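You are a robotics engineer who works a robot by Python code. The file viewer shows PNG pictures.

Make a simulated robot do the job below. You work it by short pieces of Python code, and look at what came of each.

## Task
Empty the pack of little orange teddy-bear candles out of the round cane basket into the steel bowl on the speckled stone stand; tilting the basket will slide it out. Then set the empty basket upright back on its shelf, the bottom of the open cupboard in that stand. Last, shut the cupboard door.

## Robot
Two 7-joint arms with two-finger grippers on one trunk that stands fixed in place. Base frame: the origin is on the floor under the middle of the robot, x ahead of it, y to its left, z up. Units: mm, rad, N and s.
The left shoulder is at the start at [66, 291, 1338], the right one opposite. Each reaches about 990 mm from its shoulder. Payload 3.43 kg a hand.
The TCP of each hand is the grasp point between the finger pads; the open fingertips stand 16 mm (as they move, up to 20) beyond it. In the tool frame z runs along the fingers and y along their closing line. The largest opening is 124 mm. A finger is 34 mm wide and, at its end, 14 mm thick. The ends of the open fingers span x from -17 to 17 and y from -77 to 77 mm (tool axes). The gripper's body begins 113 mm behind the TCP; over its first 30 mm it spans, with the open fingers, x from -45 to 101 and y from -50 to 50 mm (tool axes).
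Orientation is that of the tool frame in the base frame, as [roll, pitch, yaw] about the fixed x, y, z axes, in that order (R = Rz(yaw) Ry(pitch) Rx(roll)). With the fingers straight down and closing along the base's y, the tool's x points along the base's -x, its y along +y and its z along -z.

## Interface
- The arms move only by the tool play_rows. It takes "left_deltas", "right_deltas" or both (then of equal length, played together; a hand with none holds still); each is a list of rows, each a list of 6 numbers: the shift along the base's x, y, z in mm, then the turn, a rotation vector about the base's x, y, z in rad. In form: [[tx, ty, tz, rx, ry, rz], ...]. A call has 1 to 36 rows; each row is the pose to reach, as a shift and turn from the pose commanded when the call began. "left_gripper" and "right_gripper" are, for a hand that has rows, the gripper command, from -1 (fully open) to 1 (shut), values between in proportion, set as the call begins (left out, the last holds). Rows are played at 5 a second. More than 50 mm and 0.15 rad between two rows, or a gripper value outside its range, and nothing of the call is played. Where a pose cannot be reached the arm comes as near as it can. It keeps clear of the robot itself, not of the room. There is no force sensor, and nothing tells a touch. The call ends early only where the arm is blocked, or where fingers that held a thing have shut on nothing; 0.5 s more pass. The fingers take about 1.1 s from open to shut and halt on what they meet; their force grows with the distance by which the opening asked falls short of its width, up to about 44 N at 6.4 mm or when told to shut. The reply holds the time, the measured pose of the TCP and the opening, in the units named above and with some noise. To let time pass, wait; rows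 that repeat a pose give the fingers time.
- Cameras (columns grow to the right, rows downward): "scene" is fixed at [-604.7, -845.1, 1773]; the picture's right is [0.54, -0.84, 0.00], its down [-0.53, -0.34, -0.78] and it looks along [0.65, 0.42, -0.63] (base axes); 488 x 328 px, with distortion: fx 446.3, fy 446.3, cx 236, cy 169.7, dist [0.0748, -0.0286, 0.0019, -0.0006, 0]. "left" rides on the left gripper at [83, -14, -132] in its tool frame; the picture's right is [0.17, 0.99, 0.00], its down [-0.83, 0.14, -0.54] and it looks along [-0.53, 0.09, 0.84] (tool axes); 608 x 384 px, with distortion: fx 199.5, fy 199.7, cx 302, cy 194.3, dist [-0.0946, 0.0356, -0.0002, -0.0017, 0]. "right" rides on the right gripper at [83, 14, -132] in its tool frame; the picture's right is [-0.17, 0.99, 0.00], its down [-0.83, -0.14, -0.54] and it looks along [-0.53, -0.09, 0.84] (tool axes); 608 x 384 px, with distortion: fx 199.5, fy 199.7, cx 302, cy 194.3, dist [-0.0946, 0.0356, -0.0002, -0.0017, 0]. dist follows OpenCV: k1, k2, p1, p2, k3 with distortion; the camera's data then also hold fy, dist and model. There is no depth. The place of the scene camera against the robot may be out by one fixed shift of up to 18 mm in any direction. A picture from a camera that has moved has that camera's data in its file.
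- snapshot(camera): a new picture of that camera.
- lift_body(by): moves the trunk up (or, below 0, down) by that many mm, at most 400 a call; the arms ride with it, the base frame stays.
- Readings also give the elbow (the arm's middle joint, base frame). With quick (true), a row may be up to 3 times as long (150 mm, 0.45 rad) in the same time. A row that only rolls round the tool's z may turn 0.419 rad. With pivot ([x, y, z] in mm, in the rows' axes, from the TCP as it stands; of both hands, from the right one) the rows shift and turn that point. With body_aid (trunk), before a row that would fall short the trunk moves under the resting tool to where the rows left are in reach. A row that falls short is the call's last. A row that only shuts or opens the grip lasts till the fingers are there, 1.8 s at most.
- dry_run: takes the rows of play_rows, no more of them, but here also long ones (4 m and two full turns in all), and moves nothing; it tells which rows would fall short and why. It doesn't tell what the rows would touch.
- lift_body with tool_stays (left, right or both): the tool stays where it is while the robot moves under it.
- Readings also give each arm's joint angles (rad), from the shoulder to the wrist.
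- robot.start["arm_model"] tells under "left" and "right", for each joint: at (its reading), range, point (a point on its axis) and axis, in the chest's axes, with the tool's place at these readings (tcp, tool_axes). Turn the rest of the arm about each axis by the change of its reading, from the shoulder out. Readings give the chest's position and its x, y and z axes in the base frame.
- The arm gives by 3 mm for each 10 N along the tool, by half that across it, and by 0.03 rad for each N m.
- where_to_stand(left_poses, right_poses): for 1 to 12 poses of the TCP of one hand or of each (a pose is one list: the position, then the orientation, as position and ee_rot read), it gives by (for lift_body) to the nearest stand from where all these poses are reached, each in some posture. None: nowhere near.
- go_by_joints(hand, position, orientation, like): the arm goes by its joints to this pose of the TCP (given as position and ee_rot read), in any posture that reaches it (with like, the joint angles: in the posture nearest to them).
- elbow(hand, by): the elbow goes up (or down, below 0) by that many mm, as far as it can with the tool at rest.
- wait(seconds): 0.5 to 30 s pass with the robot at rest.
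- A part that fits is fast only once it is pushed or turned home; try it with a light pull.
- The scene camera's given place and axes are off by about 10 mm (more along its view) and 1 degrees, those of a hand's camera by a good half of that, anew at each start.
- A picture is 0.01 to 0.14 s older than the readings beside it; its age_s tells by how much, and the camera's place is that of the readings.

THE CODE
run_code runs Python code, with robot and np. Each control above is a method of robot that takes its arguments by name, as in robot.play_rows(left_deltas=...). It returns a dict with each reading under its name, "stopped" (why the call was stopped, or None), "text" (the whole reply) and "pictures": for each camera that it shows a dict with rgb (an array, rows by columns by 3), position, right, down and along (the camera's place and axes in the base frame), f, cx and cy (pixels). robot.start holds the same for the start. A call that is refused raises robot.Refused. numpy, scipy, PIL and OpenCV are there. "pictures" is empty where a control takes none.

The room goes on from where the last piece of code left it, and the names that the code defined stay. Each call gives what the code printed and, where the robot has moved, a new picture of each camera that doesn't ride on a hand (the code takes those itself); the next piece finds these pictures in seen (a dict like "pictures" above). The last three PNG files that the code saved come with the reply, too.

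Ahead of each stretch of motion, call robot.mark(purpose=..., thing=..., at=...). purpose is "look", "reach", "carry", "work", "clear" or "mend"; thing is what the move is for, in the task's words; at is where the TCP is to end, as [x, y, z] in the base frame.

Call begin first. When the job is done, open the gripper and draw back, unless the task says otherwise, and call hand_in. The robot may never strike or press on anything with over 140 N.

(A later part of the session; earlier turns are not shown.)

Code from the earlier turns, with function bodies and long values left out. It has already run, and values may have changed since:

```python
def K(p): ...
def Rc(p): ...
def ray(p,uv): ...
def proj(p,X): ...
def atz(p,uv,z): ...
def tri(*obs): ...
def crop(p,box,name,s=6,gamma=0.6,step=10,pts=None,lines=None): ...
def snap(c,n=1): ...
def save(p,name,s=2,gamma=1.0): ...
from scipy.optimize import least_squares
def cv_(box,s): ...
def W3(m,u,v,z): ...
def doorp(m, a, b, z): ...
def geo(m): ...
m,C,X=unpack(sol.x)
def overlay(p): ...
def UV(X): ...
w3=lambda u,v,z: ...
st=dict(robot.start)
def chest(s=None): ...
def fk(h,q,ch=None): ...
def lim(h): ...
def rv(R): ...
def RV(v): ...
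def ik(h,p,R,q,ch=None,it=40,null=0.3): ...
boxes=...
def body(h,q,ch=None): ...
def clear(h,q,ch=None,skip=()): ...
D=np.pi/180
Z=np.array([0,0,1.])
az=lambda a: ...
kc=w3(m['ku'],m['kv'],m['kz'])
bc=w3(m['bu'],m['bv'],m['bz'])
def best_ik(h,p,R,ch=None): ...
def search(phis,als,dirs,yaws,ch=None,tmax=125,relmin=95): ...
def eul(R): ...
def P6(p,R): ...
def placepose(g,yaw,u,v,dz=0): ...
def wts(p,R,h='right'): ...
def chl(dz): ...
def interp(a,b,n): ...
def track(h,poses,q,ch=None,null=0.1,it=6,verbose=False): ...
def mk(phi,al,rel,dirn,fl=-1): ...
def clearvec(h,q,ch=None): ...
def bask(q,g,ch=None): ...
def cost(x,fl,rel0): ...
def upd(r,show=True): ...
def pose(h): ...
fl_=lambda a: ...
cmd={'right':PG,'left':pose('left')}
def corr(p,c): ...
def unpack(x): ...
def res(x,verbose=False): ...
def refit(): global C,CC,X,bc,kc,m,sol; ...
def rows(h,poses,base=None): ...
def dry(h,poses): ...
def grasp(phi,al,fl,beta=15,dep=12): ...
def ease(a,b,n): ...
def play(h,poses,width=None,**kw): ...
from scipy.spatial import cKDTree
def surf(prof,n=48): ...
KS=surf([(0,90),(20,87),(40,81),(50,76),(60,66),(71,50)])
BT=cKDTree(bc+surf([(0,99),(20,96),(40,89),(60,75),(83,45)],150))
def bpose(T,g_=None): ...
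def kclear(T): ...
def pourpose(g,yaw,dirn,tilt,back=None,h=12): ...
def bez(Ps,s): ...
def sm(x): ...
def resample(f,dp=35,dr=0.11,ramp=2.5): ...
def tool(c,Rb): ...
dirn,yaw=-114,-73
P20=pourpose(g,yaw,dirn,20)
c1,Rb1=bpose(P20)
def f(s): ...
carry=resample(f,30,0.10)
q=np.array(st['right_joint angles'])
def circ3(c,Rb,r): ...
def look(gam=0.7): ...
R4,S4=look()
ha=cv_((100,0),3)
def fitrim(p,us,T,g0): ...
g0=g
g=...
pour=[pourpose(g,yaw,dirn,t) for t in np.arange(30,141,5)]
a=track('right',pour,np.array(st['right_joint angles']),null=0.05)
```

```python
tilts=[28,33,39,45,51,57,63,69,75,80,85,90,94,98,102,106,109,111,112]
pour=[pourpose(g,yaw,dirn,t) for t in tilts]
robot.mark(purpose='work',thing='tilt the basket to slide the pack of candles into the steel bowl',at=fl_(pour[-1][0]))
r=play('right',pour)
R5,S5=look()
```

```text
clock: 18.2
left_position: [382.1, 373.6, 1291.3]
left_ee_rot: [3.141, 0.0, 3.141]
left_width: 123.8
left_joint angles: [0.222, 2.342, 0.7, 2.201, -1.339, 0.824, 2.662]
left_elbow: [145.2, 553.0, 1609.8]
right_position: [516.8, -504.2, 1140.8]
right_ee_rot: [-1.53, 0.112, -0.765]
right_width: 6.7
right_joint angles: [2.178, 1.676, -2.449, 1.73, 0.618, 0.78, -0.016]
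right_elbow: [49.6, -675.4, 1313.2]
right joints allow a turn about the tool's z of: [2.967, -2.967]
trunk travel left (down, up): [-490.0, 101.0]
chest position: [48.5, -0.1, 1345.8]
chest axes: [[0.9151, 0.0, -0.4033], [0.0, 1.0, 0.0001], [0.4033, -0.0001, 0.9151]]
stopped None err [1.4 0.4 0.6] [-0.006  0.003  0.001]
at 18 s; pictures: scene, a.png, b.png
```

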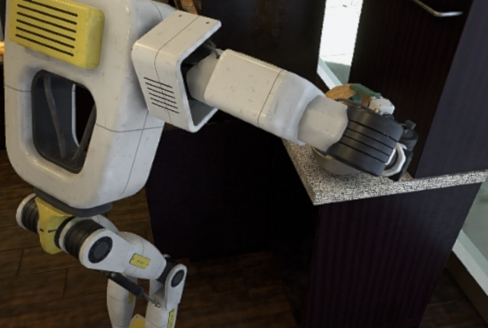

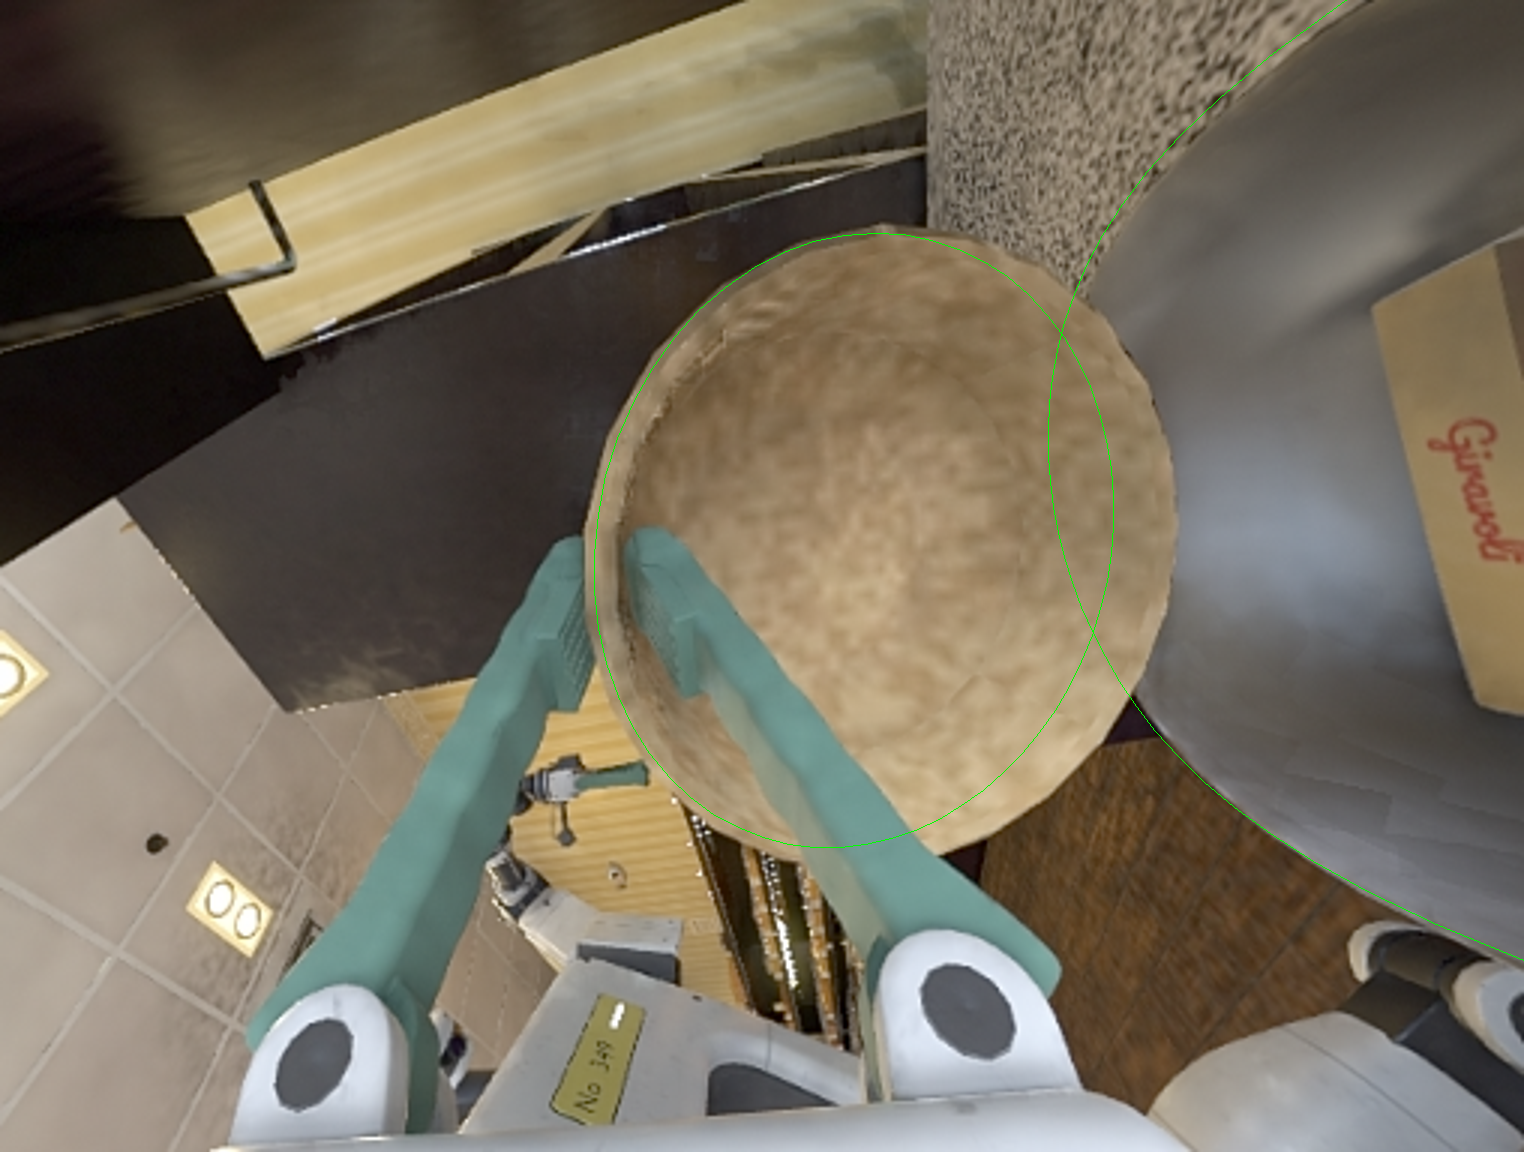

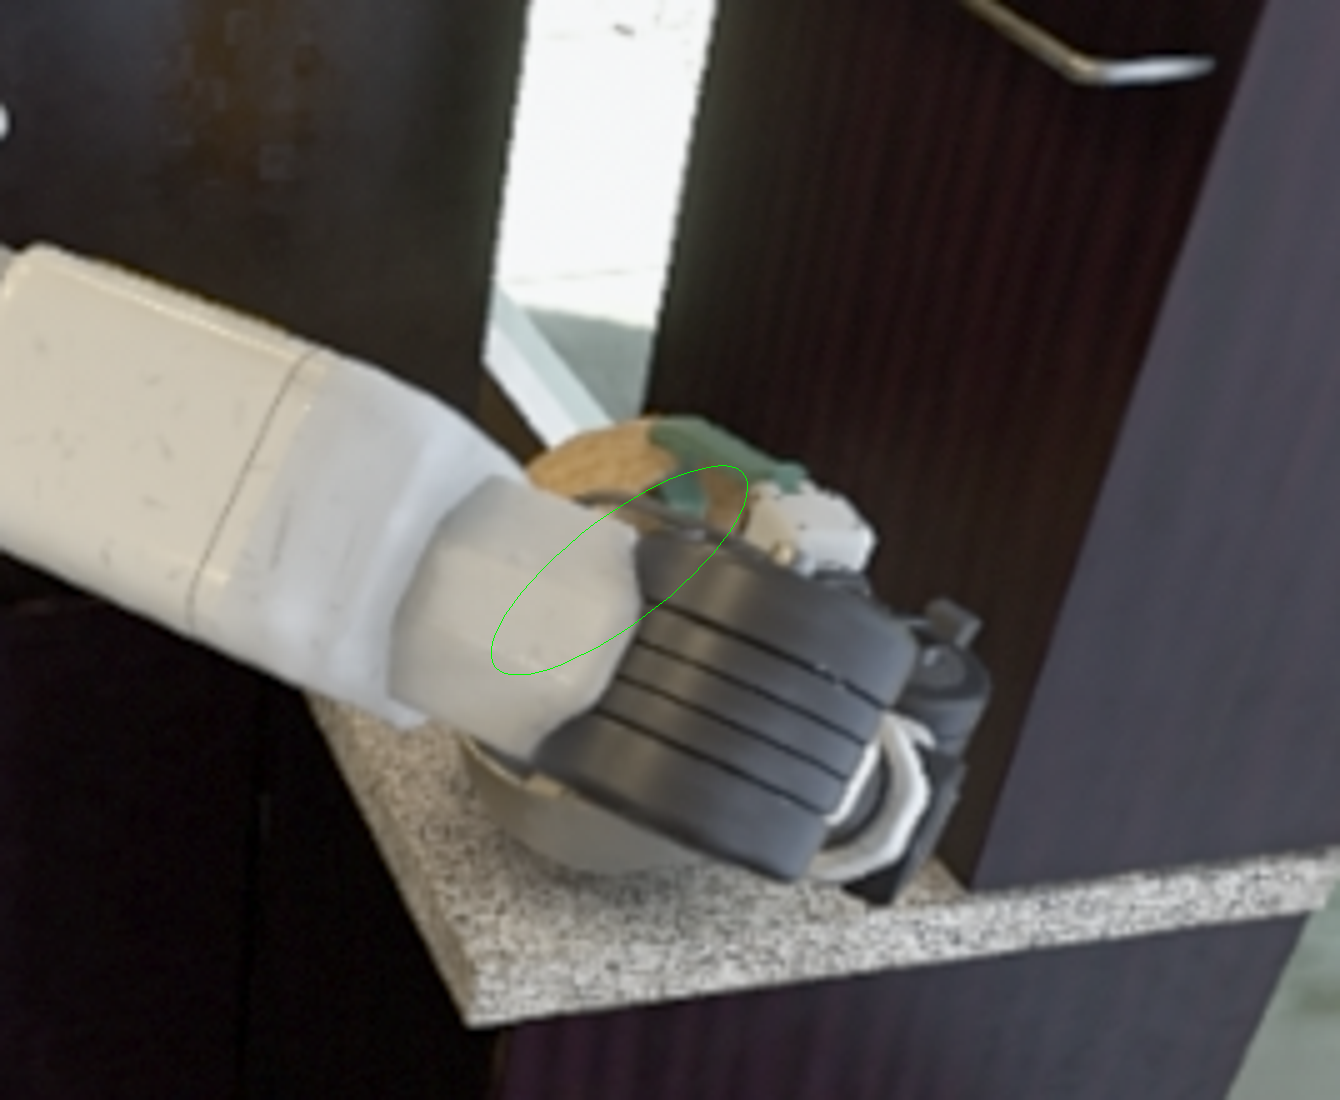

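```python
def body(h,q,ch=None):
    p,R,ps,ax=fk(h,q,ch);sg=1 if h=='right' else -1
    Pn=np.r_[np.linspace(ps[2],ps[3],5),np.linspace(ps[3],ps[4],5)[1:],[ps[5],ps[6]],p+np.array([[0,0,-140],[80,14*sg,-140],[0,0,-70]])@R.T]
    return Pn,np.r_[[85]*4,80,70,65,65,70,55,45,58,32,30]
qn=np.array(st['right_joint angles'])
for dz in (-350,-400):
  for yw in (0,-25,-50):
    for u in (240,290):
      for seed in ([0.6,0.2,-0.3,1.0,-0.6,0,-1.2],[0.8,0.4,-1,1.0,-0.3,-.3,-1.7]):
        s=ik('right',*placepose(g,yw,u,165),seed,chl(dz),it=30,null=0);print(dz,yw,u,s[0].round(2),round(s[1]),round(s[2],2),clear('right',s[0],chl(dz)),fk('right',s[0],chl(dz))[2][3].round())
def mkback(yw,u,v,z):
    c0,Rb0=bpose(cmd['right']);c1=w3(u,v,z)
    def f(s):
        t=112*(1-np.clip(s/.9,0,1));y=yaw+(yw-yaw)*sm(s)
        Rb=RV(np.cross(Z,az(dirn))*t*D)@RV(Z*y*D)
        return tool(bez([c0,c0-az(dirn)*110+[0,0,35],w3(u,v+60,1120),c1],s),Rb)
    return f
fb=mkback(-25,320,-150,1020);back=resample(fb,40,0.125)
down=interp(back[-1],tool(w3(320,-150,640),RV(Z*-25*D)),8)
a=track('right',back+down,qn,null=0.05)
for T,qq in zip(back+down,a[4]):print(T[0].round(),qq.round(2),clear('right',qq),kclear(T),fk('right',qq)[2][3].round())
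print(dry('right',back+down))
```

```text
-350 0 240 [ 0.87  0.59 -1.19  0.95 -0.11 -0.3  -2.66] 0 0.35 (-2, 'wr', 6) [ 256. -481.  674.]
-350 0 240 [ 0.97  0.61 -1.44  0.96 -0.06 -0.29 -2.46] 0 0.54 (-11, 'wr', 6) [ 280. -486.  688.]
-350 0 290 [ 0.95  0.5  -1.24  0.86 -0.14 -0.31 -2.62] 0 0.38 (14, 'wr', 5) [ 288. -448.  670.]
-350 0 290 [ 1.03  0.51 -1.45  0.86 -0.1  -0.29 -2.44] 0 0.56 (5, 'wr', 4) [ 306. -452.  682.]
-350 -25 240 [ 0.92  0.46 -1.19  0.88 -0.07 -0.56 -2.3 ] 0 0.7 (32, 'wr', 5) [ 282. -434.  660.]
-350 -25 240 [ 0.99  0.47 -1.34  0.88 -0.09 -0.55 -2.16] 0 0.84 (21, 'wr', 4) [ 297. -438.  670.]
-350 -25 290 [ 1.01  0.34 -1.22  0.72 -0.11 -0.54 -2.28] 0 0.69 (49, 'wr', 4) [ 314. -390.  661.]
-350 -25 290 [ 1.05  0.35 -1.35  0.72 -0.13 -0.53 -2.15] 0 0.68 (42, 'wr', 4) [ 325. -393.  668.]
-350 -50 240 [ 1.04  0.25 -1.14  0.56 -0.13 -0.69 -1.97] 0 0.52 (75, 'wr', 4) [ 331. -356.  662.]
-350 -50 240 [ 1.06  0.25 -1.2   0.55 -0.16 -0.68 -1.9 ] 0 0.52 (73, 'wr', 4) [ 336. -357.  665.]
-350 -50 290 [ 1.17 -0.04 -0.93  0.03 -0.   -0.49 -2.26] 10 0.0 (93, 'door', 11) [ 377. -251.  691.]
-350 -50 290 [ 1.16 -0.03 -0.93  0.05 -0.   -0.49 -2.26] 9 0.02 (93, 'door', 11) [ 375. -253.  690.]
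-400 0 240 [ 0.83  0.72 -1.11  1.24 -0.16 -0.45 -2.64] 0 0.36 (-17, 'wr', 7) [ 242. -524.  645.]
-400 0 240 [ 0.98  0.76 -1.4   1.24 -0.1  -0.43 -2.45] 0 0.55 (-33, 'wr', 6) [ 274. -532.  666.]
-400 0 290 [ 0.92  0.64 -1.17  1.17 -0.19 -0.47 -2.6 ] 0 0.4 (-10, 'wr', 5) [ 275. -497.  638.]
-400 0 290 [ 1.05  0.66 -1.41  1.17 -0.15 -0.45 -2.43] 0 0.58 (-28, 'wr', 5) [ 302. -503.  656.]
-400 -25 240 [ 0.9   0.59 -1.14  1.18 -0.13 -0.73 -2.27] 0 0.73 (5, 'wr', 5) [ 272. -482.  627.]
-400 -25 240 [ 0.99  0.62 -1.3   1.18 -0.15 -0.71 -2.13] 0 0.88 (-10, 'wr', 5) [ 292. -489.  641.]
-400 -25 290 [ 0.99  0.5  -1.19  1.07 -0.17 -0.73 -2.23] 0 0.77 (8, 'wr', 4) [ 305. -448.  624.]
-400 -25 290 [ 1.05  0.51 -1.31  1.07 -0.2  -0.72 -2.11] 0 0.89 (-5, 'wr', 4) [ 320. -452.  634.]
-400 -50 240 [ 1.01  0.43 -1.11  0.97 -0.23 -0.91 -1.89] 0 0.83 (17, 'wr', 4) [ 317. -425.  620.]
-400 -50 240 [ 1.03  0.44 -1.16  0.97 -0.26 -0.9  -1.83] 0 0.84 (13, 'wr', 4) [ 323. -427.  624.]
-400 -50 290 [ 1.09  0.3  -1.14  0.79 -0.25 -0.88 -1.88] 0 0.7 (49, 'wr', 4) [ 350. -378.  624.]
-400 -50 290 [ 1.11  0.31 -1.17  0.79 -0.27 -0.87 -1.84] 0 0.71 (48, 'wr', 4) [ 354. -379.  626.]
[ 518. -499. 1142.] [ 2.13  1.69 -2.37  1.76  0.56  0.76 -0.05] (72, 'upper', 12) (31, 'bowl') [  48. -676. 1312.]
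[ 524. -484. 1146.] [ 2.09  1.72 -2.23  1.83  0.35  0.7  -0.16] (78, 'upper', 12) (27, 'bowl') [  38. -675. 1315.]
[ 531. -456. 1152.] [ 2.06  1.74 -2.07  1.94  0.11  0.57 -0.27] (92, 'upper', 12) (22, 'bowl') [  33. -675. 1320.]
[ 536. -428. 1157.] [ 2.05  1.73 -1.96  2.04 -0.06  0.42 -0.34] (110, 'upper', 12) (19, 'bowl') [  36. -676. 1323.]
[ 539. -399. 1160.] [ 2.06  1.71 -1.87  2.13 -0.2   0.26 -0.38] (131, 'upper', 12) (20, 'bowl') [  46. -676. 1327.]
[ 539. -371. 1161.] [ 2.07  1.66 -1.81  2.22 -0.32  0.11 -0.39] (141, 'uh', 12) (24, 'bowl') [  63. -677. 1330.]
[ 538. -342. 1160.] [ 2.09  1.6  -1.76  2.29 -0.43 -0.03 -0.38] (146, 'uh', 12) (29, 'bowl') [  88. -677. 1334.]
[ 536. -315. 1158.] [ 2.11  1.52 -1.72  2.36 -0.55 -0.17 -0.35] (158, 'uh', 12) (36, 'bowl') [ 120. -674. 1339.]
[ 532. -288. 1154.] [ 2.13  1.41 -1.69  2.41 -0.68 -0.29 -0.29] (176, 'uh', 12) (45, 'bowl') [ 159. -666. 1347.]
[ 527. -263. 1148.] [ 2.16  1.29 -1.67  2.46 -0.83 -0.4  -0.2 ] (198, 'uh', 12) (55, 'bowl') [ 204. -651. 1359.]
[ 521. -238. 1141.] [ 2.2   1.14 -1.68  2.49 -0.98 -0.47 -0.09] (181, 'uh', 4) (65, 'bowl') [ 254. -627. 1375.]
[ 513. -215. 1132.] [ 2.25  0.97 -1.7   2.51 -1.12 -0.52  0.04] (139, 'uh', 4) (76, 'bowl') [ 302. -591. 1396.]
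[ 505. -194. 1122.] [ 2.29  0.8  -1.75  2.51 -1.23 -0.53  0.17] (118, 'uh', 4) (88, 'bowl') [ 345. -546. 1420.]
[ 497. -174. 1110.] [ 2.33  0.63 -1.81  2.5  -1.31 -0.52  0.28] (129, 'uh', 4) (99, 'bowl') [ 379. -493. 1443.]
[ 487. -156. 1097.] [ 2.37  0.47 -1.86  2.48 -1.35 -0.48  0.34] (155, 'uh', 4) (109, 'bowl') [ 401. -438. 1462.]
[ 478. -140. 1083.] [ 2.39  0.32 -1.91  2.44 -1.37 -0.43  0.38] (176, 'panel', 12) (119, 'bowl') [ 415. -385. 1476.]
[ 467. -126. 1067.] [ 2.41  0.19 -1.95  2.39 -1.37 -0.36  0.38] (157, 'panel', 12) (119, 'counter') [ 422. -334. 1483.]
[ 457. -114. 1050.] [ 2.41  0.07 -1.99  2.33 -1.37 -0.29  0.36] (139, 'panel', 12) (118, 'counter') [ 424. -288. 1484.]
[ 446. -103. 1030.] [ 2.4  -0.05 -2.02  2.26 -1.36 -0.22  0.33] (124, 'panel', 12) (116, 'counter') [ 423. -245. 1478.]
[ 436.  -92. 1013.] [ 2.38 -0.11 -2.06  2.25 -1.34 -0.25  0.36] (124, 'panel', 12) (112, 'counter') [ 423. -221. 1469.]
[ 433.  -89. 1006.] [ 2.38 -0.13 -2.08  2.25 -1.32 -0.26  0.38] (124, 'panel', 12) (110, 'counter') [ 422. -212. 1468.]
[433. -89. 959.] [ 2.28 -0.18 -2.17  2.19 -1.29 -0.36  0.38] (124, 'panel', 12) (82, 'counter') [ 430. -197. 1429.]
[433. -89. 911.] [ 2.17 -0.21 -2.26  2.11 -1.26 -0.45  0.36] (124, 'panel', 12) (65, 'counter') [ 435. -187. 1387.]
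[433. -89. 864.] [ 2.06 -0.22 -2.33  2.01 -1.23 -0.53  0.31] (124, 'panel', 12) (60, 'counter') [ 438. -183. 1343.]
[433. -89. 816.] [ 1.94 -0.22 -2.39  1.9  -1.2  -0.6   0.24] (124, 'panel', 12) (61, 'counter') [ 436. -185. 1297.]
[433. -89. 769.] [ 1.82 -0.21 -2.43  1.77 -1.15 -0.66  0.15] (100, 'door', 12) (82, 'counter') [ 430. -192. 1253.]
[433. -89. 721.] [ 1.7  -0.19 -2.45  1.63 -1.09 -0.71  0.02] (75, 'door', 12) (85, 'door') [ 419. -200. 1210.]
[433. -89. 674.] [ 1.59 -0.17 -2.46  1.48 -0.99 -0.75 -0.13] (69, 'door', 12) (85, 'door') [ 404. -208. 1169.]
[433. -89. 626.] [ 1.48 -0.15 -2.47  1.32 -0.88 -0.76 -0.29] (69, 'door', 12) (85, 'door') [ 384. -212. 1131.]
right hand would fall short: row 21, 22, 23, 24, 25, 26, 27, 28, 29 (row 21: the arm would meet the robot's body; short by 6.0 mm and 0.0 rad; another posture of the arm reaches the last pose; with body_aid the robot looks for a place from which the rows are in reach)
at 18 s; pictures: scene
```

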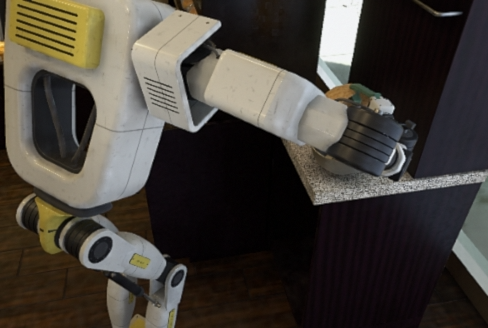

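```python
def ikfix(h,p,R,q,j,val,ch=None):
    lo,hi=lim(h);idx=[i for i in range(7) if i!=j];q=np.array(q,float);q[j]=val
    for i in range(60):
        pp,RR,ps,ax=fk(h,q,ch);e=np.r_[(p-pp)/300,rv(R@RR.T)];J=np.r_[np.cross(ax,pp-ps).T/300,ax.T][:,idx]
        dq=J.T@np.linalg.solve(J@J.T+1e-4*np.eye(6),e);n=np.abs(dq).max();q[idx]+=dq*min(1,.3/n);q=np.clip(q,lo,hi)
        if n<1e-4:break
    return q,np.linalg.norm(e)*300
for yw in (-30,-45):
  for u in (240,290):
    for j3 in (-0.3,-0.6,-0.9):
        ch=chl(-370);q,e=ikfix('right',*placepose(g,yw,u,165),[0.8,0.2,-0.5,0.9,0,-.6,-2.4],2,j3,ch)
        path=interp(placepose(g,yw,u,165),placepose(g,yw,u,100,50),2)+interp(placepose(g,yw,u,100,50),placepose(g,yw,u+20,-140,70),6)
        a=track('right',path,q,ch,null=0.05);print(yw,u,j3,q.round(2),round(e),clear('right',q,ch),a[:3],a[4][-1].round(2),fk('right',a[4][-1],ch)[2][3].round())
print()
for ywA,uA,vA,zA in ((-10,300,-150,1030),(0,260,-160,1020),(-20,240,-160,1020)):
    back=resample(mkback(ywA,uA,vA,zA),40,0.125);a=track('right',back,qn,null=0.05);qA=a[4][-1];print('A',qA.round(2),a[:3],min(kclear(T) for T in back[8:]),fk('right',qA)[2][3].round(),dry('right',back)[:120])
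    B=tool(w3(280,-140,630),RV(Z*-35*D));qB,e=ikfix('right',*B,[0.8,0.2,-0.5,0.9,0,-.6,-2.4],2,-0.7);print('B',qB.round(2),e)
    for s in np.linspace(0,1,9):
        q=qA+(qB-qA)*s;p,R,ps,_=fk('right',q);print('  ',p.round(),round(bask(q,g)[0]),clear('right',q),kclear((p,R)),ps[3].round())
```

```text
-30 240 -0.3 [ 0.65  0.18 -0.3   0.98  0.13 -0.67 -3.  ] 63 (94, 'fl', 13) (0.02, (104, 'wr', 6, 0), 0.0) [ 0.7   0.31 -1.53  1.5   0.93 -1.24 -2.8 ] [ 200. -378.  595.]
-30 240 -0.6 [ 0.71  0.32 -0.6   0.98  0.05 -0.69 -2.85] 0 (78, 'wr', 6) (0.2, (86, 'wr', 6, 0), 0.0) [ 0.74  0.33 -1.59  1.51  0.88 -1.27 -2.71] [ 213. -384.  599.]
-30 240 -0.9 [ 0.82  0.43 -0.9   0.98 -0.04 -0.69 -2.5 ] 0 (48, 'wr', 5) (0.53, (54, 'wr', 5, 0), 0.0) [ 0.83  0.36 -1.7   1.54  0.7  -1.33 -2.44] [ 243. -395.  610.]
-30 290 -0.3 [ 0.75  0.09 -0.3   0.83  0.18 -0.64 -3.  ] 81 (94, 'fl', 13) (0.02, (71, 'door', 12, 7), 0.0) [ 0.75  0.23 -1.5   1.41  0.78 -1.27 -2.7 ] [ 223. -347.  594.]
-30 290 -0.6 [ 0.81  0.22 -0.6   0.84  0.08 -0.68 -2.9 ] 0 (94, 'fl', 13) (0.15, (71, 'door', 12, 7), 0.0) [ 0.78  0.24 -1.52  1.42  0.73 -1.28 -2.63] [ 230. -352.  596.]
-30 290 -0.9 [ 0.9   0.32 -0.9   0.84 -0.03 -0.69 -2.54] 0 (65, 'wr', 4) (0.5, (64, 'wr', 4, 0), 0.0) [ 0.85  0.27 -1.6   1.45  0.53 -1.33 -2.37] [ 255. -363.  606.]
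-45 240 -0.3 [ 0.76  0.09 -0.3   0.81  0.31 -0.7  -3.  ] 34 (94, 'fl', 13) (0.03, (102, 'door', 12, 7), 0.0) [ 0.73  0.21 -1.48  1.38  1.   -1.35 -2.68] [ 214. -340.  591.]
-45 240 -0.6 [ 0.8   0.22 -0.6   0.83  0.16 -0.77 -2.72] 0 (94, 'fl', 13) (0.3, (102, 'door', 12, 7), 0.0) [ 0.78  0.25 -1.55  1.42  0.85 -1.4  -2.48] [ 231. -354.  597.]
-45 240 -0.9 [ 0.9   0.33 -0.9   0.84 -0.02 -0.79 -2.31] 0 (62, 'wr', 4) (0.56, (63, 'wr', 4, 0), 0.0) [ 0.86  0.3  -1.59  1.47  0.48 -1.44 -2.1 ] [ 255. -373.  608.]
-45 290 -0.3 [ 0.91  0.   -0.3   0.58  0.34 -0.63 -3.  ] 37 (94, 'fl', 13) (0.01, (52, 'door', 12, 7), 0.0) [ 0.76  0.11 -1.4   1.27  0.88 -1.34 -2.65] [ 227. -302.  591.]
-45 290 -0.6 [ 0.93  0.11 -0.6   0.61  0.19 -0.71 -2.75] 0 (94, 'fl', 13) (0.25, (52, 'door', 12, 7), 0.0) [ 0.79  0.14 -1.45  1.29  0.76 -1.37 -2.5 ] [ 240. -313.  595.]
-45 290 -0.9 [ 1.    0.19 -0.9   0.63 -0.   -0.75 -2.35] 0 (92, 'wr', 4) (0.58, (52, 'door', 12, 7), 0.0) [ 0.86  0.19 -1.5   1.35  0.41 -1.43 -2.12] [ 263. -333.  604.]

A [ 2.41 -0.08 -2.08  2.47 -1.3  -0.41  0.29] (0.0, (72, 'upper', 12, 0), 58.7) (41, 'bowl') [ 422. -233. 1479.] right hand would fall short: row 11, 12, 13, 14, 15, 16, 17, 18, 19, 20, 21, 22 (row 11: joint 4 at its end (1 is at the
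B [ 0.34 -0.12 -0.7   1.28  0.96 -0.84 -3.  ] 161.23671178714181
   [ 400. -111. 1016.] 0 (170, 'panel', 12) (117, 'counter') [ 422. -233. 1479.]
   [292.  58. 982.] 25 (187, 'panel', 12) (85, 'door') [ 444. -229. 1389.]
   [ 227.  212. 1041.] 48 (187, 'panel', 7) (69, 'door') [ 445. -226. 1296.]
   [ 252.  318. 1140.] 68 (167, 'panel', 7) (163, 'door') [ 423. -223. 1206.]
   [ 368.  352. 1202.] 82 (141, 'panel', 8) (237, 'door') [ 381. -222. 1124.]
   [ 519.  308. 1166.] 85 (76, 'panel', 12) (81, 'panel') [ 320. -221. 1055.]
   [ 621.  196. 1018.] 72 (-23, 'panel', 12) (0, 'panel') [ 244. -221. 1002.]
   [598.  42. 806.] 47 (-19, 'door', 13) (0, 'door') [ 157. -223.  969.]
   [ 426. -121.  616.] 14 (125, 'door', 11) (150, 'door') [  64. -224.  957.]
A [ 2.4  -0.15 -2.17  2.51 -1.32 -0.61  0.39] (0.0, (72, 'upper', 12, 0), 142.5) (36, 'bowl') [ 419. -209. 1473.] right hand would fall short: row 11, 12, 13, 14, 15, 16, 17, 18, 19, 20, 21, 22, 23 (row 11: joint 4 at its end (1 is at
B [ 0.34 -0.12 -0.7   1.28  0.96 -0.84 -3.  ] 161.23671178714181
   [ 409. -108. 1012.] 7 (181, 'panel', 12) (112, 'counter') [ 419. -209. 1473.]
   [295.  53. 968.] 23 (190, 'panel', 4) (80, 'door') [ 441. -208. 1384.]
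   [ 220.  205. 1020.] 46 (189, 'panel', 4) (57, 'door') [ 441. -207. 1293.]
   [ 234.  316. 1117.] 66 (182, 'panel', 7) (144, 'door') [ 419. -207. 1205.]
   [ 343.  358. 1185.] 80 (162, 'panel', 8) (215, 'door') [ 378. -209. 1124.]
   [ 495.  320. 1157.] 83 (99, 'panel', 12) (109, 'panel') [ 318. -211. 1055.]
   [ 604.  211. 1016.] 71 (-6, 'panel', 12) (0, 'panel') [ 242. -215. 1002.]
   [591.  52. 806.] 47 (-18, 'door', 13) (0, 'door') [ 156. -219.  969.]
   [ 426. -121.  616.] 14 (125, 'door', 11) (150, 'door') [  64. -224.  957.]
A [ 2.42 -0.21 -2.12  2.51 -1.33 -0.38  0.67] (0.0, (73, 'upper', 12, 0), 104.4) (38, 'bowl') [ 410. -183. 1478.] right hand would fall short: row 10, 11, 12, 13, 14, 15, 16, 17, 18, 19, 20, 21 (row 10: joint 4 at its end (1 is at the
B [ 0.34 -0.12 -0.7   1.28  0.96 -0.84 -3.  ] 161.23671178714181
   [ 378. -128. 1007.] 2 (194, 'panel', 4) (117, 'counter') [ 410. -183. 1478.]
   [247.  42. 963.] 28 (178, 'panel', 4) (122, 'door') [ 434. -185. 1390.]
   [ 162.  206. 1028.] 53 (178, 'panel', 4) (89, 'door') [ 437. -188. 1299.]
   [ 182.  325. 1145.] 74 (179, 'panel', 6) (187, 'door') [ 417. -191. 1211.]
   [ 310.  372. 1224.] 88 (166, 'panel', 7) (257, 'door') [ 377. -196. 1129.]
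   [ 484.  334. 1194.] 91 (105, 'panel', 12) (140, 'panel') [ 318. -202. 1059.]
   [ 608.  220. 1040.] 77 (-6, 'panel', 12) (0, 'panel') [ 244. -208. 1005.]
   [597.  56. 816.] 49 (-12, 'panel', 13) (0, 'door') [ 157. -216.  970.]
   [ 426. -121.  616.] 14 (125, 'door', 11) (150, 'door') [  64. -224.  957.]
at 18 s; pictures: scene
```

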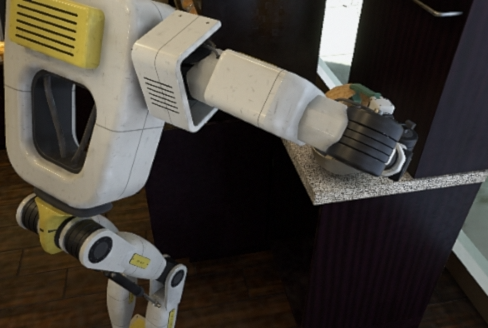

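```python
def swivel(h,q,dz,ch=None):
    p,R,ps,_=fk(h,q,ch);zt=ps[3][2]+dz;q=np.array(q,float)
    for i in range(200):
        pp,RR,ps,ax=fk(h,q,ch);J=np.r_[np.cross(ax,pp-ps).T/300,ax.T];n=np.linalg.svd(J)[2][-1]
        gz=sum(np.cross(ax[k],ps[3]-ps[k])[2]*n[k] for k in range(3));e=zt-ps[3][2]
        if abs(e)<1:break
        q=ik(h,p,R,q+n*np.clip(e/gz,-.04,.04),ch,it=3,null=0)[0]
    return q
def mkback(yw,u,v,z):
    c0,Rb0=bpose(cmd['right']);c1=w3(u,v,z)
    def f(s):
        t=112*(1-s);y=yaw+(yw-yaw)*sm((s-.2)/.8)
        return tool(bez([c0,c0-az(dirn)*110+[0,0,35],c1+[0,-40,30],c1],s),RV(np.cross(Z,az(dirn))*t*D)@RV(Z*y*D))
    return f
def mkdown(A,ywA,ywB,u,v,z):
    c0=bpose(A)[0];c1=w3(u,v,z)
    return lambda s:tool(bez([c0,w3(u+20,v-45,c0[2]),w3(u,v-15,900),c1],s),RV(Z*(ywA+(ywB-ywA)*sm(s))*D))
def mkin(B,ywB,ywP,u,v,dz=0):
    c0=bpose(B)[0];c1=w3(u,v,112+71+dz)
    return lambda s:tool(bez([c0,w3(u,v-10,112+71+75),c1],s),RV(Z*(ywB+(ywP-ywB)*sm(s))*D))
for ywA,ywB in ((-30,-20),(-10,-10),(0,5)):
    back=resample(mkback(ywA,370,30,1050),40,0.125);a=track('right',back,qn,null=0.05);print('A',len(back),a[4][-1].round(2),a[:3],min(kclear(T) for T in back),fk('right',a[4][-1])[2][3].round(),dry('right',back)[:120])
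    for de in (0,-120,-200,-260):
        qA=swivel('right',a[4][-1],de);dn=resample(mkdown(back[-1],ywA,ywB,300,-140,640),40,.12);b=track('right',dn,qA,null=0.05)
        ch=chl(-360);B2=(dn[-1][0]-[0,0,360],dn[-1][1]);inn=resample(mkin(B2,ywB,-35,280,165),30,.1);c=track('right',[B2]*3+inn,b[4][-1],ch,null=0.05)
        print('  ',de,qA.round(2),b[:3],min(kclear(T) for T in dn),b[4][-1].round(2),'|',c[:3],c[4][-1].round(2))
```

```text
A 20 [ 2.29  0.28 -2.01  1.87 -1.33 -0.27 -0.3 ] (0.13, (66, 'panel', 12, 19), 0.0) (18, 'bowl') [ 432. -370. 1436.] every row is in reach
   0 [ 2.29  0.28 -2.01  1.87 -1.33 -0.27 -0.3 ] (0.1, (68, 'panel', 12, 0), 0.0) (60, 'counter') [ 1.46 -0.04 -2.43  1.43 -0.8  -0.88 -0.46] | (0.18, (-22, 'counter', 3, 10), 0.0) [ 1.33  0.23 -2.16  0.65 -0.34 -0.42 -1.14]
   -120 [ 2.17  0.32 -1.85  1.85 -1.47 -0.34 -0.33] (0.02, (68, 'panel', 12, 0), 0.0) (60, 'counter') [ 1.46 -0.03 -2.43  1.43 -0.8  -0.89 -0.47] | (0.18, (-21, 'counter', 3, 10), 0.0) [ 1.33  0.23 -2.16  0.65 -0.34 -0.42 -1.15]
   -200 [ 2.17  0.32 -1.85  1.85 -1.47 -0.34 -0.33] (0.02, (68, 'panel', 12, 0), 0.0) (60, 'counter') [ 1.46 -0.03 -2.43  1.43 -0.8  -0.89 -0.47] | (0.18, (-21, 'counter', 3, 10), 0.0) [ 1.33  0.23 -2.16  0.65 -0.34 -0.42 -1.15]
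   -260 [ 2.17  0.32 -1.85  1.85 -1.47 -0.34 -0.33] (0.02, (68, 'panel', 12, 0), 0.0) (60, 'counter') [ 1.46 -0.03 -2.43  1.43 -0.8  -0.89 -0.47] | (0.18, (-21, 'counter', 3, 10), 0.0) [ 1.33  0.23 -2.16  0.65 -0.34 -0.42 -1.15]
A 22 [ 2.25  0.48 -1.94  2.06 -1.26 -0.39 -0.65] (0.19, (72, 'upper', 12, 0), 0.0) (18, 'bowl') [ 413. -441. 1418.] every row is in reach
   0 [ 2.25  0.48 -1.94  2.06 -1.26 -0.39 -0.65] (0.08, (101, 'panel', 12, 0), 0.0) (60, 'counter') [ 1.47  0.04 -2.46  1.52 -0.61 -0.96 -0.75] | (0.12, (-27, 'counter', 3, 10), 0.0) [ 1.31  0.25 -2.07  0.65 -0.33 -0.45 -1.23]
   -120 [ 2.05  0.52 -1.67  2.04 -1.47 -0.46 -0.69] (0.02, (101, 'panel', 12, 0), 0.0) (60, 'counter') [ 1.46  0.05 -2.45  1.52 -0.61 -0.96 -0.76] | (0.12, (-27, 'counter', 3, 10), 0.0) [ 1.31  0.25 -2.07  0.65 -0.33 -0.45 -1.24]
   -200 [ 2.05  0.52 -1.67  2.04 -1.47 -0.46 -0.69] (0.02, (101, 'panel', 12, 0), 0.0) (60, 'counter') [ 1.46  0.05 -2.45  1.52 -0.61 -0.96 -0.76] | (0.12, (-27, 'counter', 3, 10), 0.0) [ 1.31  0.25 -2.07  0.65 -0.33 -0.45 -1.24]
   -260 [ 2.05  0.52 -1.67  2.04 -1.47 -0.46 -0.69] (0.02, (101, 'panel', 12, 0), 0.0) (60, 'counter') [ 1.46  0.05 -2.45  1.52 -0.61 -0.96 -0.76] | (0.12, (-27, 'counter', 3, 10), 0.0) [ 1.31  0.25 -2.07  0.65 -0.33 -0.45 -1.24]
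A 23 [ 2.21  0.59 -1.9   2.13 -1.21 -0.41 -0.89] (0.19, (72, 'upper', 12, 0), 0.0) (18, 'bowl') [ 397. -480. 1404.] every row is in reach
   0 [ 2.21  0.59 -1.9   2.13 -1.21 -0.41 -0.89] (0.02, (103, 'bowl', 5, 15), 0.0) (60, 'counter') [ 1.47  0.18 -2.52  1.62 -0.22 -0.98 -1.31] | (0.02, (-29, 'counter', 3, 8), 0.0) [ 1.25  0.28 -1.87  0.66 -0.3  -0.5  -1.44]
   -120 [ 1.95  0.63 -1.54  2.11 -1.47 -0.49 -0.94] (0.01, (102, 'bowl', 5, 15), 0.0) (60, 'counter') [ 1.46  0.19 -2.51  1.62 -0.21 -0.98 -1.32] | (0.03, (-30, 'wr', 4, 11), 0.0) [ 1.25  0.28 -1.86  0.66 -0.3  -0.5  -1.44]
   -200 [ 1.95  0.63 -1.54  2.11 -1.47 -0.49 -0.94] (0.01, (102, 'bowl', 5, 15), 0.0) (60, 'counter') [ 1.46  0.19 -2.51  1.62 -0.21 -0.98 -1.32] | (0.03, (-30, 'wr', 4, 11), 0.0) [ 1.25  0.28 -1.86  0.66 -0.3  -0.5  -1.44]
   -260 [ 1.95  0.63 -1.54  2.11 -1.47 -0.49 -0.94] (0.01, (102, 'bowl', 5, 15), 0.0) (60, 'counter') [ 1.46  0.19 -2.51  1.62 -0.21 -0.98 -1.32] | (0.03, (-30, 'wr', 4, 11), 0.0) [ 1.25  0.28 -1.86  0.66 -0.3  -0.5  -1.44]
at 18 s; pictures: scene
```

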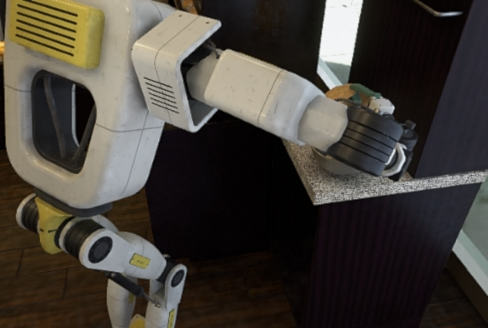

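```python
for ywB,uB,vB,zB in ((5,300,-140,640),(20,290,-140,640),(10,260,-130,640)):
    back=resample(mkback(0,370,30,1050),40,0.125);a=track('right',back,qn,null=0.05)
    dn=resample(mkdown(back[-1],0,ywB,uB,vB,zB),40,.12);b=track('right',dn,a[4][-1],null=0.02);q=b[4][-1]
    print(ywB,uB,b[:3],dry('right',back[1::2]+dn)[:200])
    for k in range(6):
        ch=chl(-360);B2=(dn[-1][0]-[0,0,360],dn[-1][1]);o=[]
        for ywP in (-10,-35):
            inn=resample(mkin(B2,ywB,ywP,300,165),30,.1);c=track('right',[B2]*3+inn,q,ch,null=0.02);o.append((c[:3],c[4][-1].round(2)))
        print('  ',q.round(2),fk('right',q)[2][3].round(),*o)
        q=swivel('right',q,-30)
```

```text
5 300 (0.0, (111, 'bowl', 5, 15), 3.9) every row is in reach
   [ 1.49  0.14 -2.56  1.62 -0.23 -0.97 -1.24] [ 391. -329. 1132.] ((0.0, (-43, 'counter', 3, 10), 7.0), array([ 1.36,  0.36, -2.29,  0.85, -0.07, -0.36, -1.53])) ((0.0, (-35, 'counter', 3, 9), 6.7), array([ 1.3 ,  0.18, -2.04,  0.54, -0.35, -0.4 , -1.27]))
   [ 1.36  0.31 -2.34  1.63 -0.14 -1.   -1.59] [ 357. -387. 1102.] ((0.14, (-36, 'counter', 3, 10), 0.0), array([ 1.33,  0.39, -2.17,  0.85, -0.08, -0.37, -1.64])) ((0.14, (-24, 'counter', 3, 8), 0.0), array([ 1.26,  0.21, -1.88,  0.55, -0.32, -0.45, -1.43]))
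   [ 1.21  0.43 -2.11  1.63 -0.04 -1.01 -1.93] [ 312. -427. 1072.] ((0.31, (-60, 'wr', 4, 10), 0.0), array([ 1.25,  0.43, -1.94,  0.84, -0.09, -0.38, -1.85])) ((0.31, (-50, 'wr', 4, 9), 0.0), array([ 1.2 ,  0.24, -1.65,  0.56, -0.27, -0.51, -1.66]))
   [ 1.01  0.5  -1.85  1.63  0.06 -1.01 -2.26] [ 258. -450. 1042.] ((0.54, (-39, 'wr', 4, 11), 0.0), array([ 1.14,  0.45, -1.67,  0.84, -0.11, -0.4 , -2.09])) ((0.54, (-26, 'wr', 4, 9), 0.0), array([ 1.13,  0.25, -1.42,  0.58, -0.2 , -0.57, -1.91]))
   [ 0.79  0.52 -1.56  1.63  0.16 -1.   -2.61] [ 194. -456. 1013.] ((0.27, (-6, 'wr', 4, 13), 0.0), array([ 1.04,  0.45, -1.39,  0.84, -0.12, -0.42, -2.34])) ((0.27, (12, 'wr', 4, 11), 0.0), array([ 1.05,  0.24, -1.18,  0.59, -0.12, -0.61, -2.17]))
   [ 0.53  0.47 -1.21  1.62  0.26 -0.96 -3.  ] [ 118. -437.  984.] ((0.0, (15, 'wr', 5, 13), 2.9), array([ 0.96,  0.44, -1.19,  0.84, -0.12, -0.44, -2.52])) ((0.0, (41, 'wr', 4, 12), 2.9), array([ 1.01,  0.22, -1.03,  0.59, -0.05, -0.62, -2.35]))
20 290 (0.03, (70, 'bowl', 5, 16), 0.0) every row is in reach
   [ 1.42  0.37 -2.51  1.68  0.14 -0.87 -1.95] [ 360. -414. 1119.] ((0.0, (-61, 'wr', 4, 10), 2.9), array([ 1.29,  0.41, -2.05,  0.85, -0.09, -0.37, -1.75])) ((0.0, (-56, 'wr', 4, 9), 2.9), array([ 1.23,  0.22, -1.77,  0.55, -0.3 , -0.48, -1.54]))
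   [ 1.24  0.53 -2.22  1.68  0.13 -0.85 -2.25] [ 308. -462. 1089.] ((0.26, (-68, 'wr', 4, 9), 0.0), array([ 1.22,  0.44, -1.88,  0.84, -0.1 , -0.39, -1.91])) ((0.26, (-62, 'wr', 4, 8), 0.0), array([ 1.19,  0.24, -1.61,  0.56, -0.26, -0.52, -1.7 ]))
   [ 1.02  0.62 -1.89  1.68  0.11 -0.84 -2.52] [ 246. -489. 1059.] ((0.32, (-39, 'wr', 4, 12), 0.0), array([ 1.13,  0.45, -1.64,  0.84, -0.11, -0.4 , -2.12])) ((0.32, (-30, 'wr', 4, 11), 0.0), array([ 1.12,  0.25, -1.4 ,  0.58, -0.2 , -0.57, -1.92]))
   [ 0.75  0.64 -1.51  1.68  0.07 -0.82 -2.81] [ 176. -496. 1029.] ((0.05, (-6, 'wr', 5, 12), 0.0), array([ 1.02,  0.45, -1.36,  0.84, -0.12, -0.43, -2.37])) ((0.05, (10, 'wr', 4, 12), 0.0), array([ 1.05,  0.24, -1.17,  0.59, -0.11, -0.61, -2.18]))
   [ 0.55  0.61 -1.23  1.68  0.05 -0.82 -3.  ] [ 123. -486. 1009.] ((0.0, (0, 'wr', 5, 12), 11.5), array([ 1.  ,  0.45, -1.29,  0.84, -0.12, -0.43, -2.42])) ((0.0, (19, 'wr', 4, 12), 11.5), array([ 1.03,  0.23, -1.12,  0.59, -0.09, -0.61, -2.24]))
   [ 0.54  0.6  -1.2   1.68  0.04 -0.82 -3.  ] [ 119. -485. 1008.] ((0.0, (0, 'wr', 5, 12), 12.3), array([ 1.  ,  0.45, -1.29,  0.84, -0.12, -0.43, -2.42])) ((0.0, (19, 'wr', 4, 12), 12.3), array([ 1.03,  0.23, -1.12,  0.59, -0.09, -0.61, -2.24]))
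10 260 (0.0, (74, 'bowl', 5, 16), 16.2) every row is in reach
   [ 1.43  0.34 -2.56  1.7   0.09 -0.98 -1.7 ] [ 366. -402. 1120.] ((0.0, (-57, 'wr', 4, 9), 24.7), array([ 1.3 ,  0.41, -2.08,  0.85, -0.08, -0.37, -1.73])) ((0.0, (-54, 'wr', 4, 9), 24.7), array([ 1.24,  0.22, -1.79,  0.55, -0.31, -0.48, -1.52]))
   [ 1.26  0.51 -2.28  1.7   0.15 -0.96 -2.06] [ 313. -456. 1090.] ((0.15, (-68, 'wr', 4, 9), 0.0), array([ 1.25,  0.43, -1.94,  0.84, -0.09, -0.38, -1.85])) ((0.15, (-61, 'wr', 4, 8), 0.0), array([ 1.2 ,  0.23, -1.66,  0.56, -0.28, -0.51, -1.65]))
   [ 1.03  0.61 -1.96  1.7   0.19 -0.94 -2.38] [ 250. -487. 1060.] ((0.45, (-43, 'wr', 4, 12), 0.0), array([ 1.15,  0.45, -1.69,  0.84, -0.11, -0.4 , -2.07])) ((0.45, (-32, 'wr', 4, 10), 0.0), array([ 1.14,  0.25, -1.44,  0.57, -0.21, -0.56, -1.88]))
   [ 0.76  0.65 -1.59  1.7   0.2  -0.91 -2.7 ] [ 178. -497. 1030.] ((0.14, (-8, 'wr', 4, 13), 0.0), array([ 1.04,  0.45, -1.4 ,  0.84, -0.12, -0.42, -2.33])) ((0.14, (8, 'wr', 4, 12), 0.0), array([ 1.06,  0.24, -1.2 ,  0.59, -0.13, -0.6 , -2.15]))
   [ 0.48  0.59 -1.19  1.7   0.2  -0.88 -3.  ] [ 101. -482. 1004.] ((0.0, (7, 'wr', 5, 13), 10.4), array([ 0.98,  0.44, -1.25,  0.84, -0.12, -0.44, -2.46])) ((0.0, (30, 'wr', 4, 12), 10.4), array([ 1.02,  0.23, -1.08,  0.59, -0.08, -0.62, -2.29]))
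   [ 0.47  0.59 -1.18  1.7   0.2  -0.88 -3.  ] [  97. -480. 1002.] ((0.0, (7, 'wr', 5, 13), 11.1), array([ 0.98,  0.44, -1.25,  0.84, -0.12, -0.44, -2.46])) ((0.0, (30, 'wr', 4, 12), 11.1), array([ 1.02,  0.23, -1.08,  0.59, -0.07, -0.62, -2.29]))
at 18 s; pictures: scene
```

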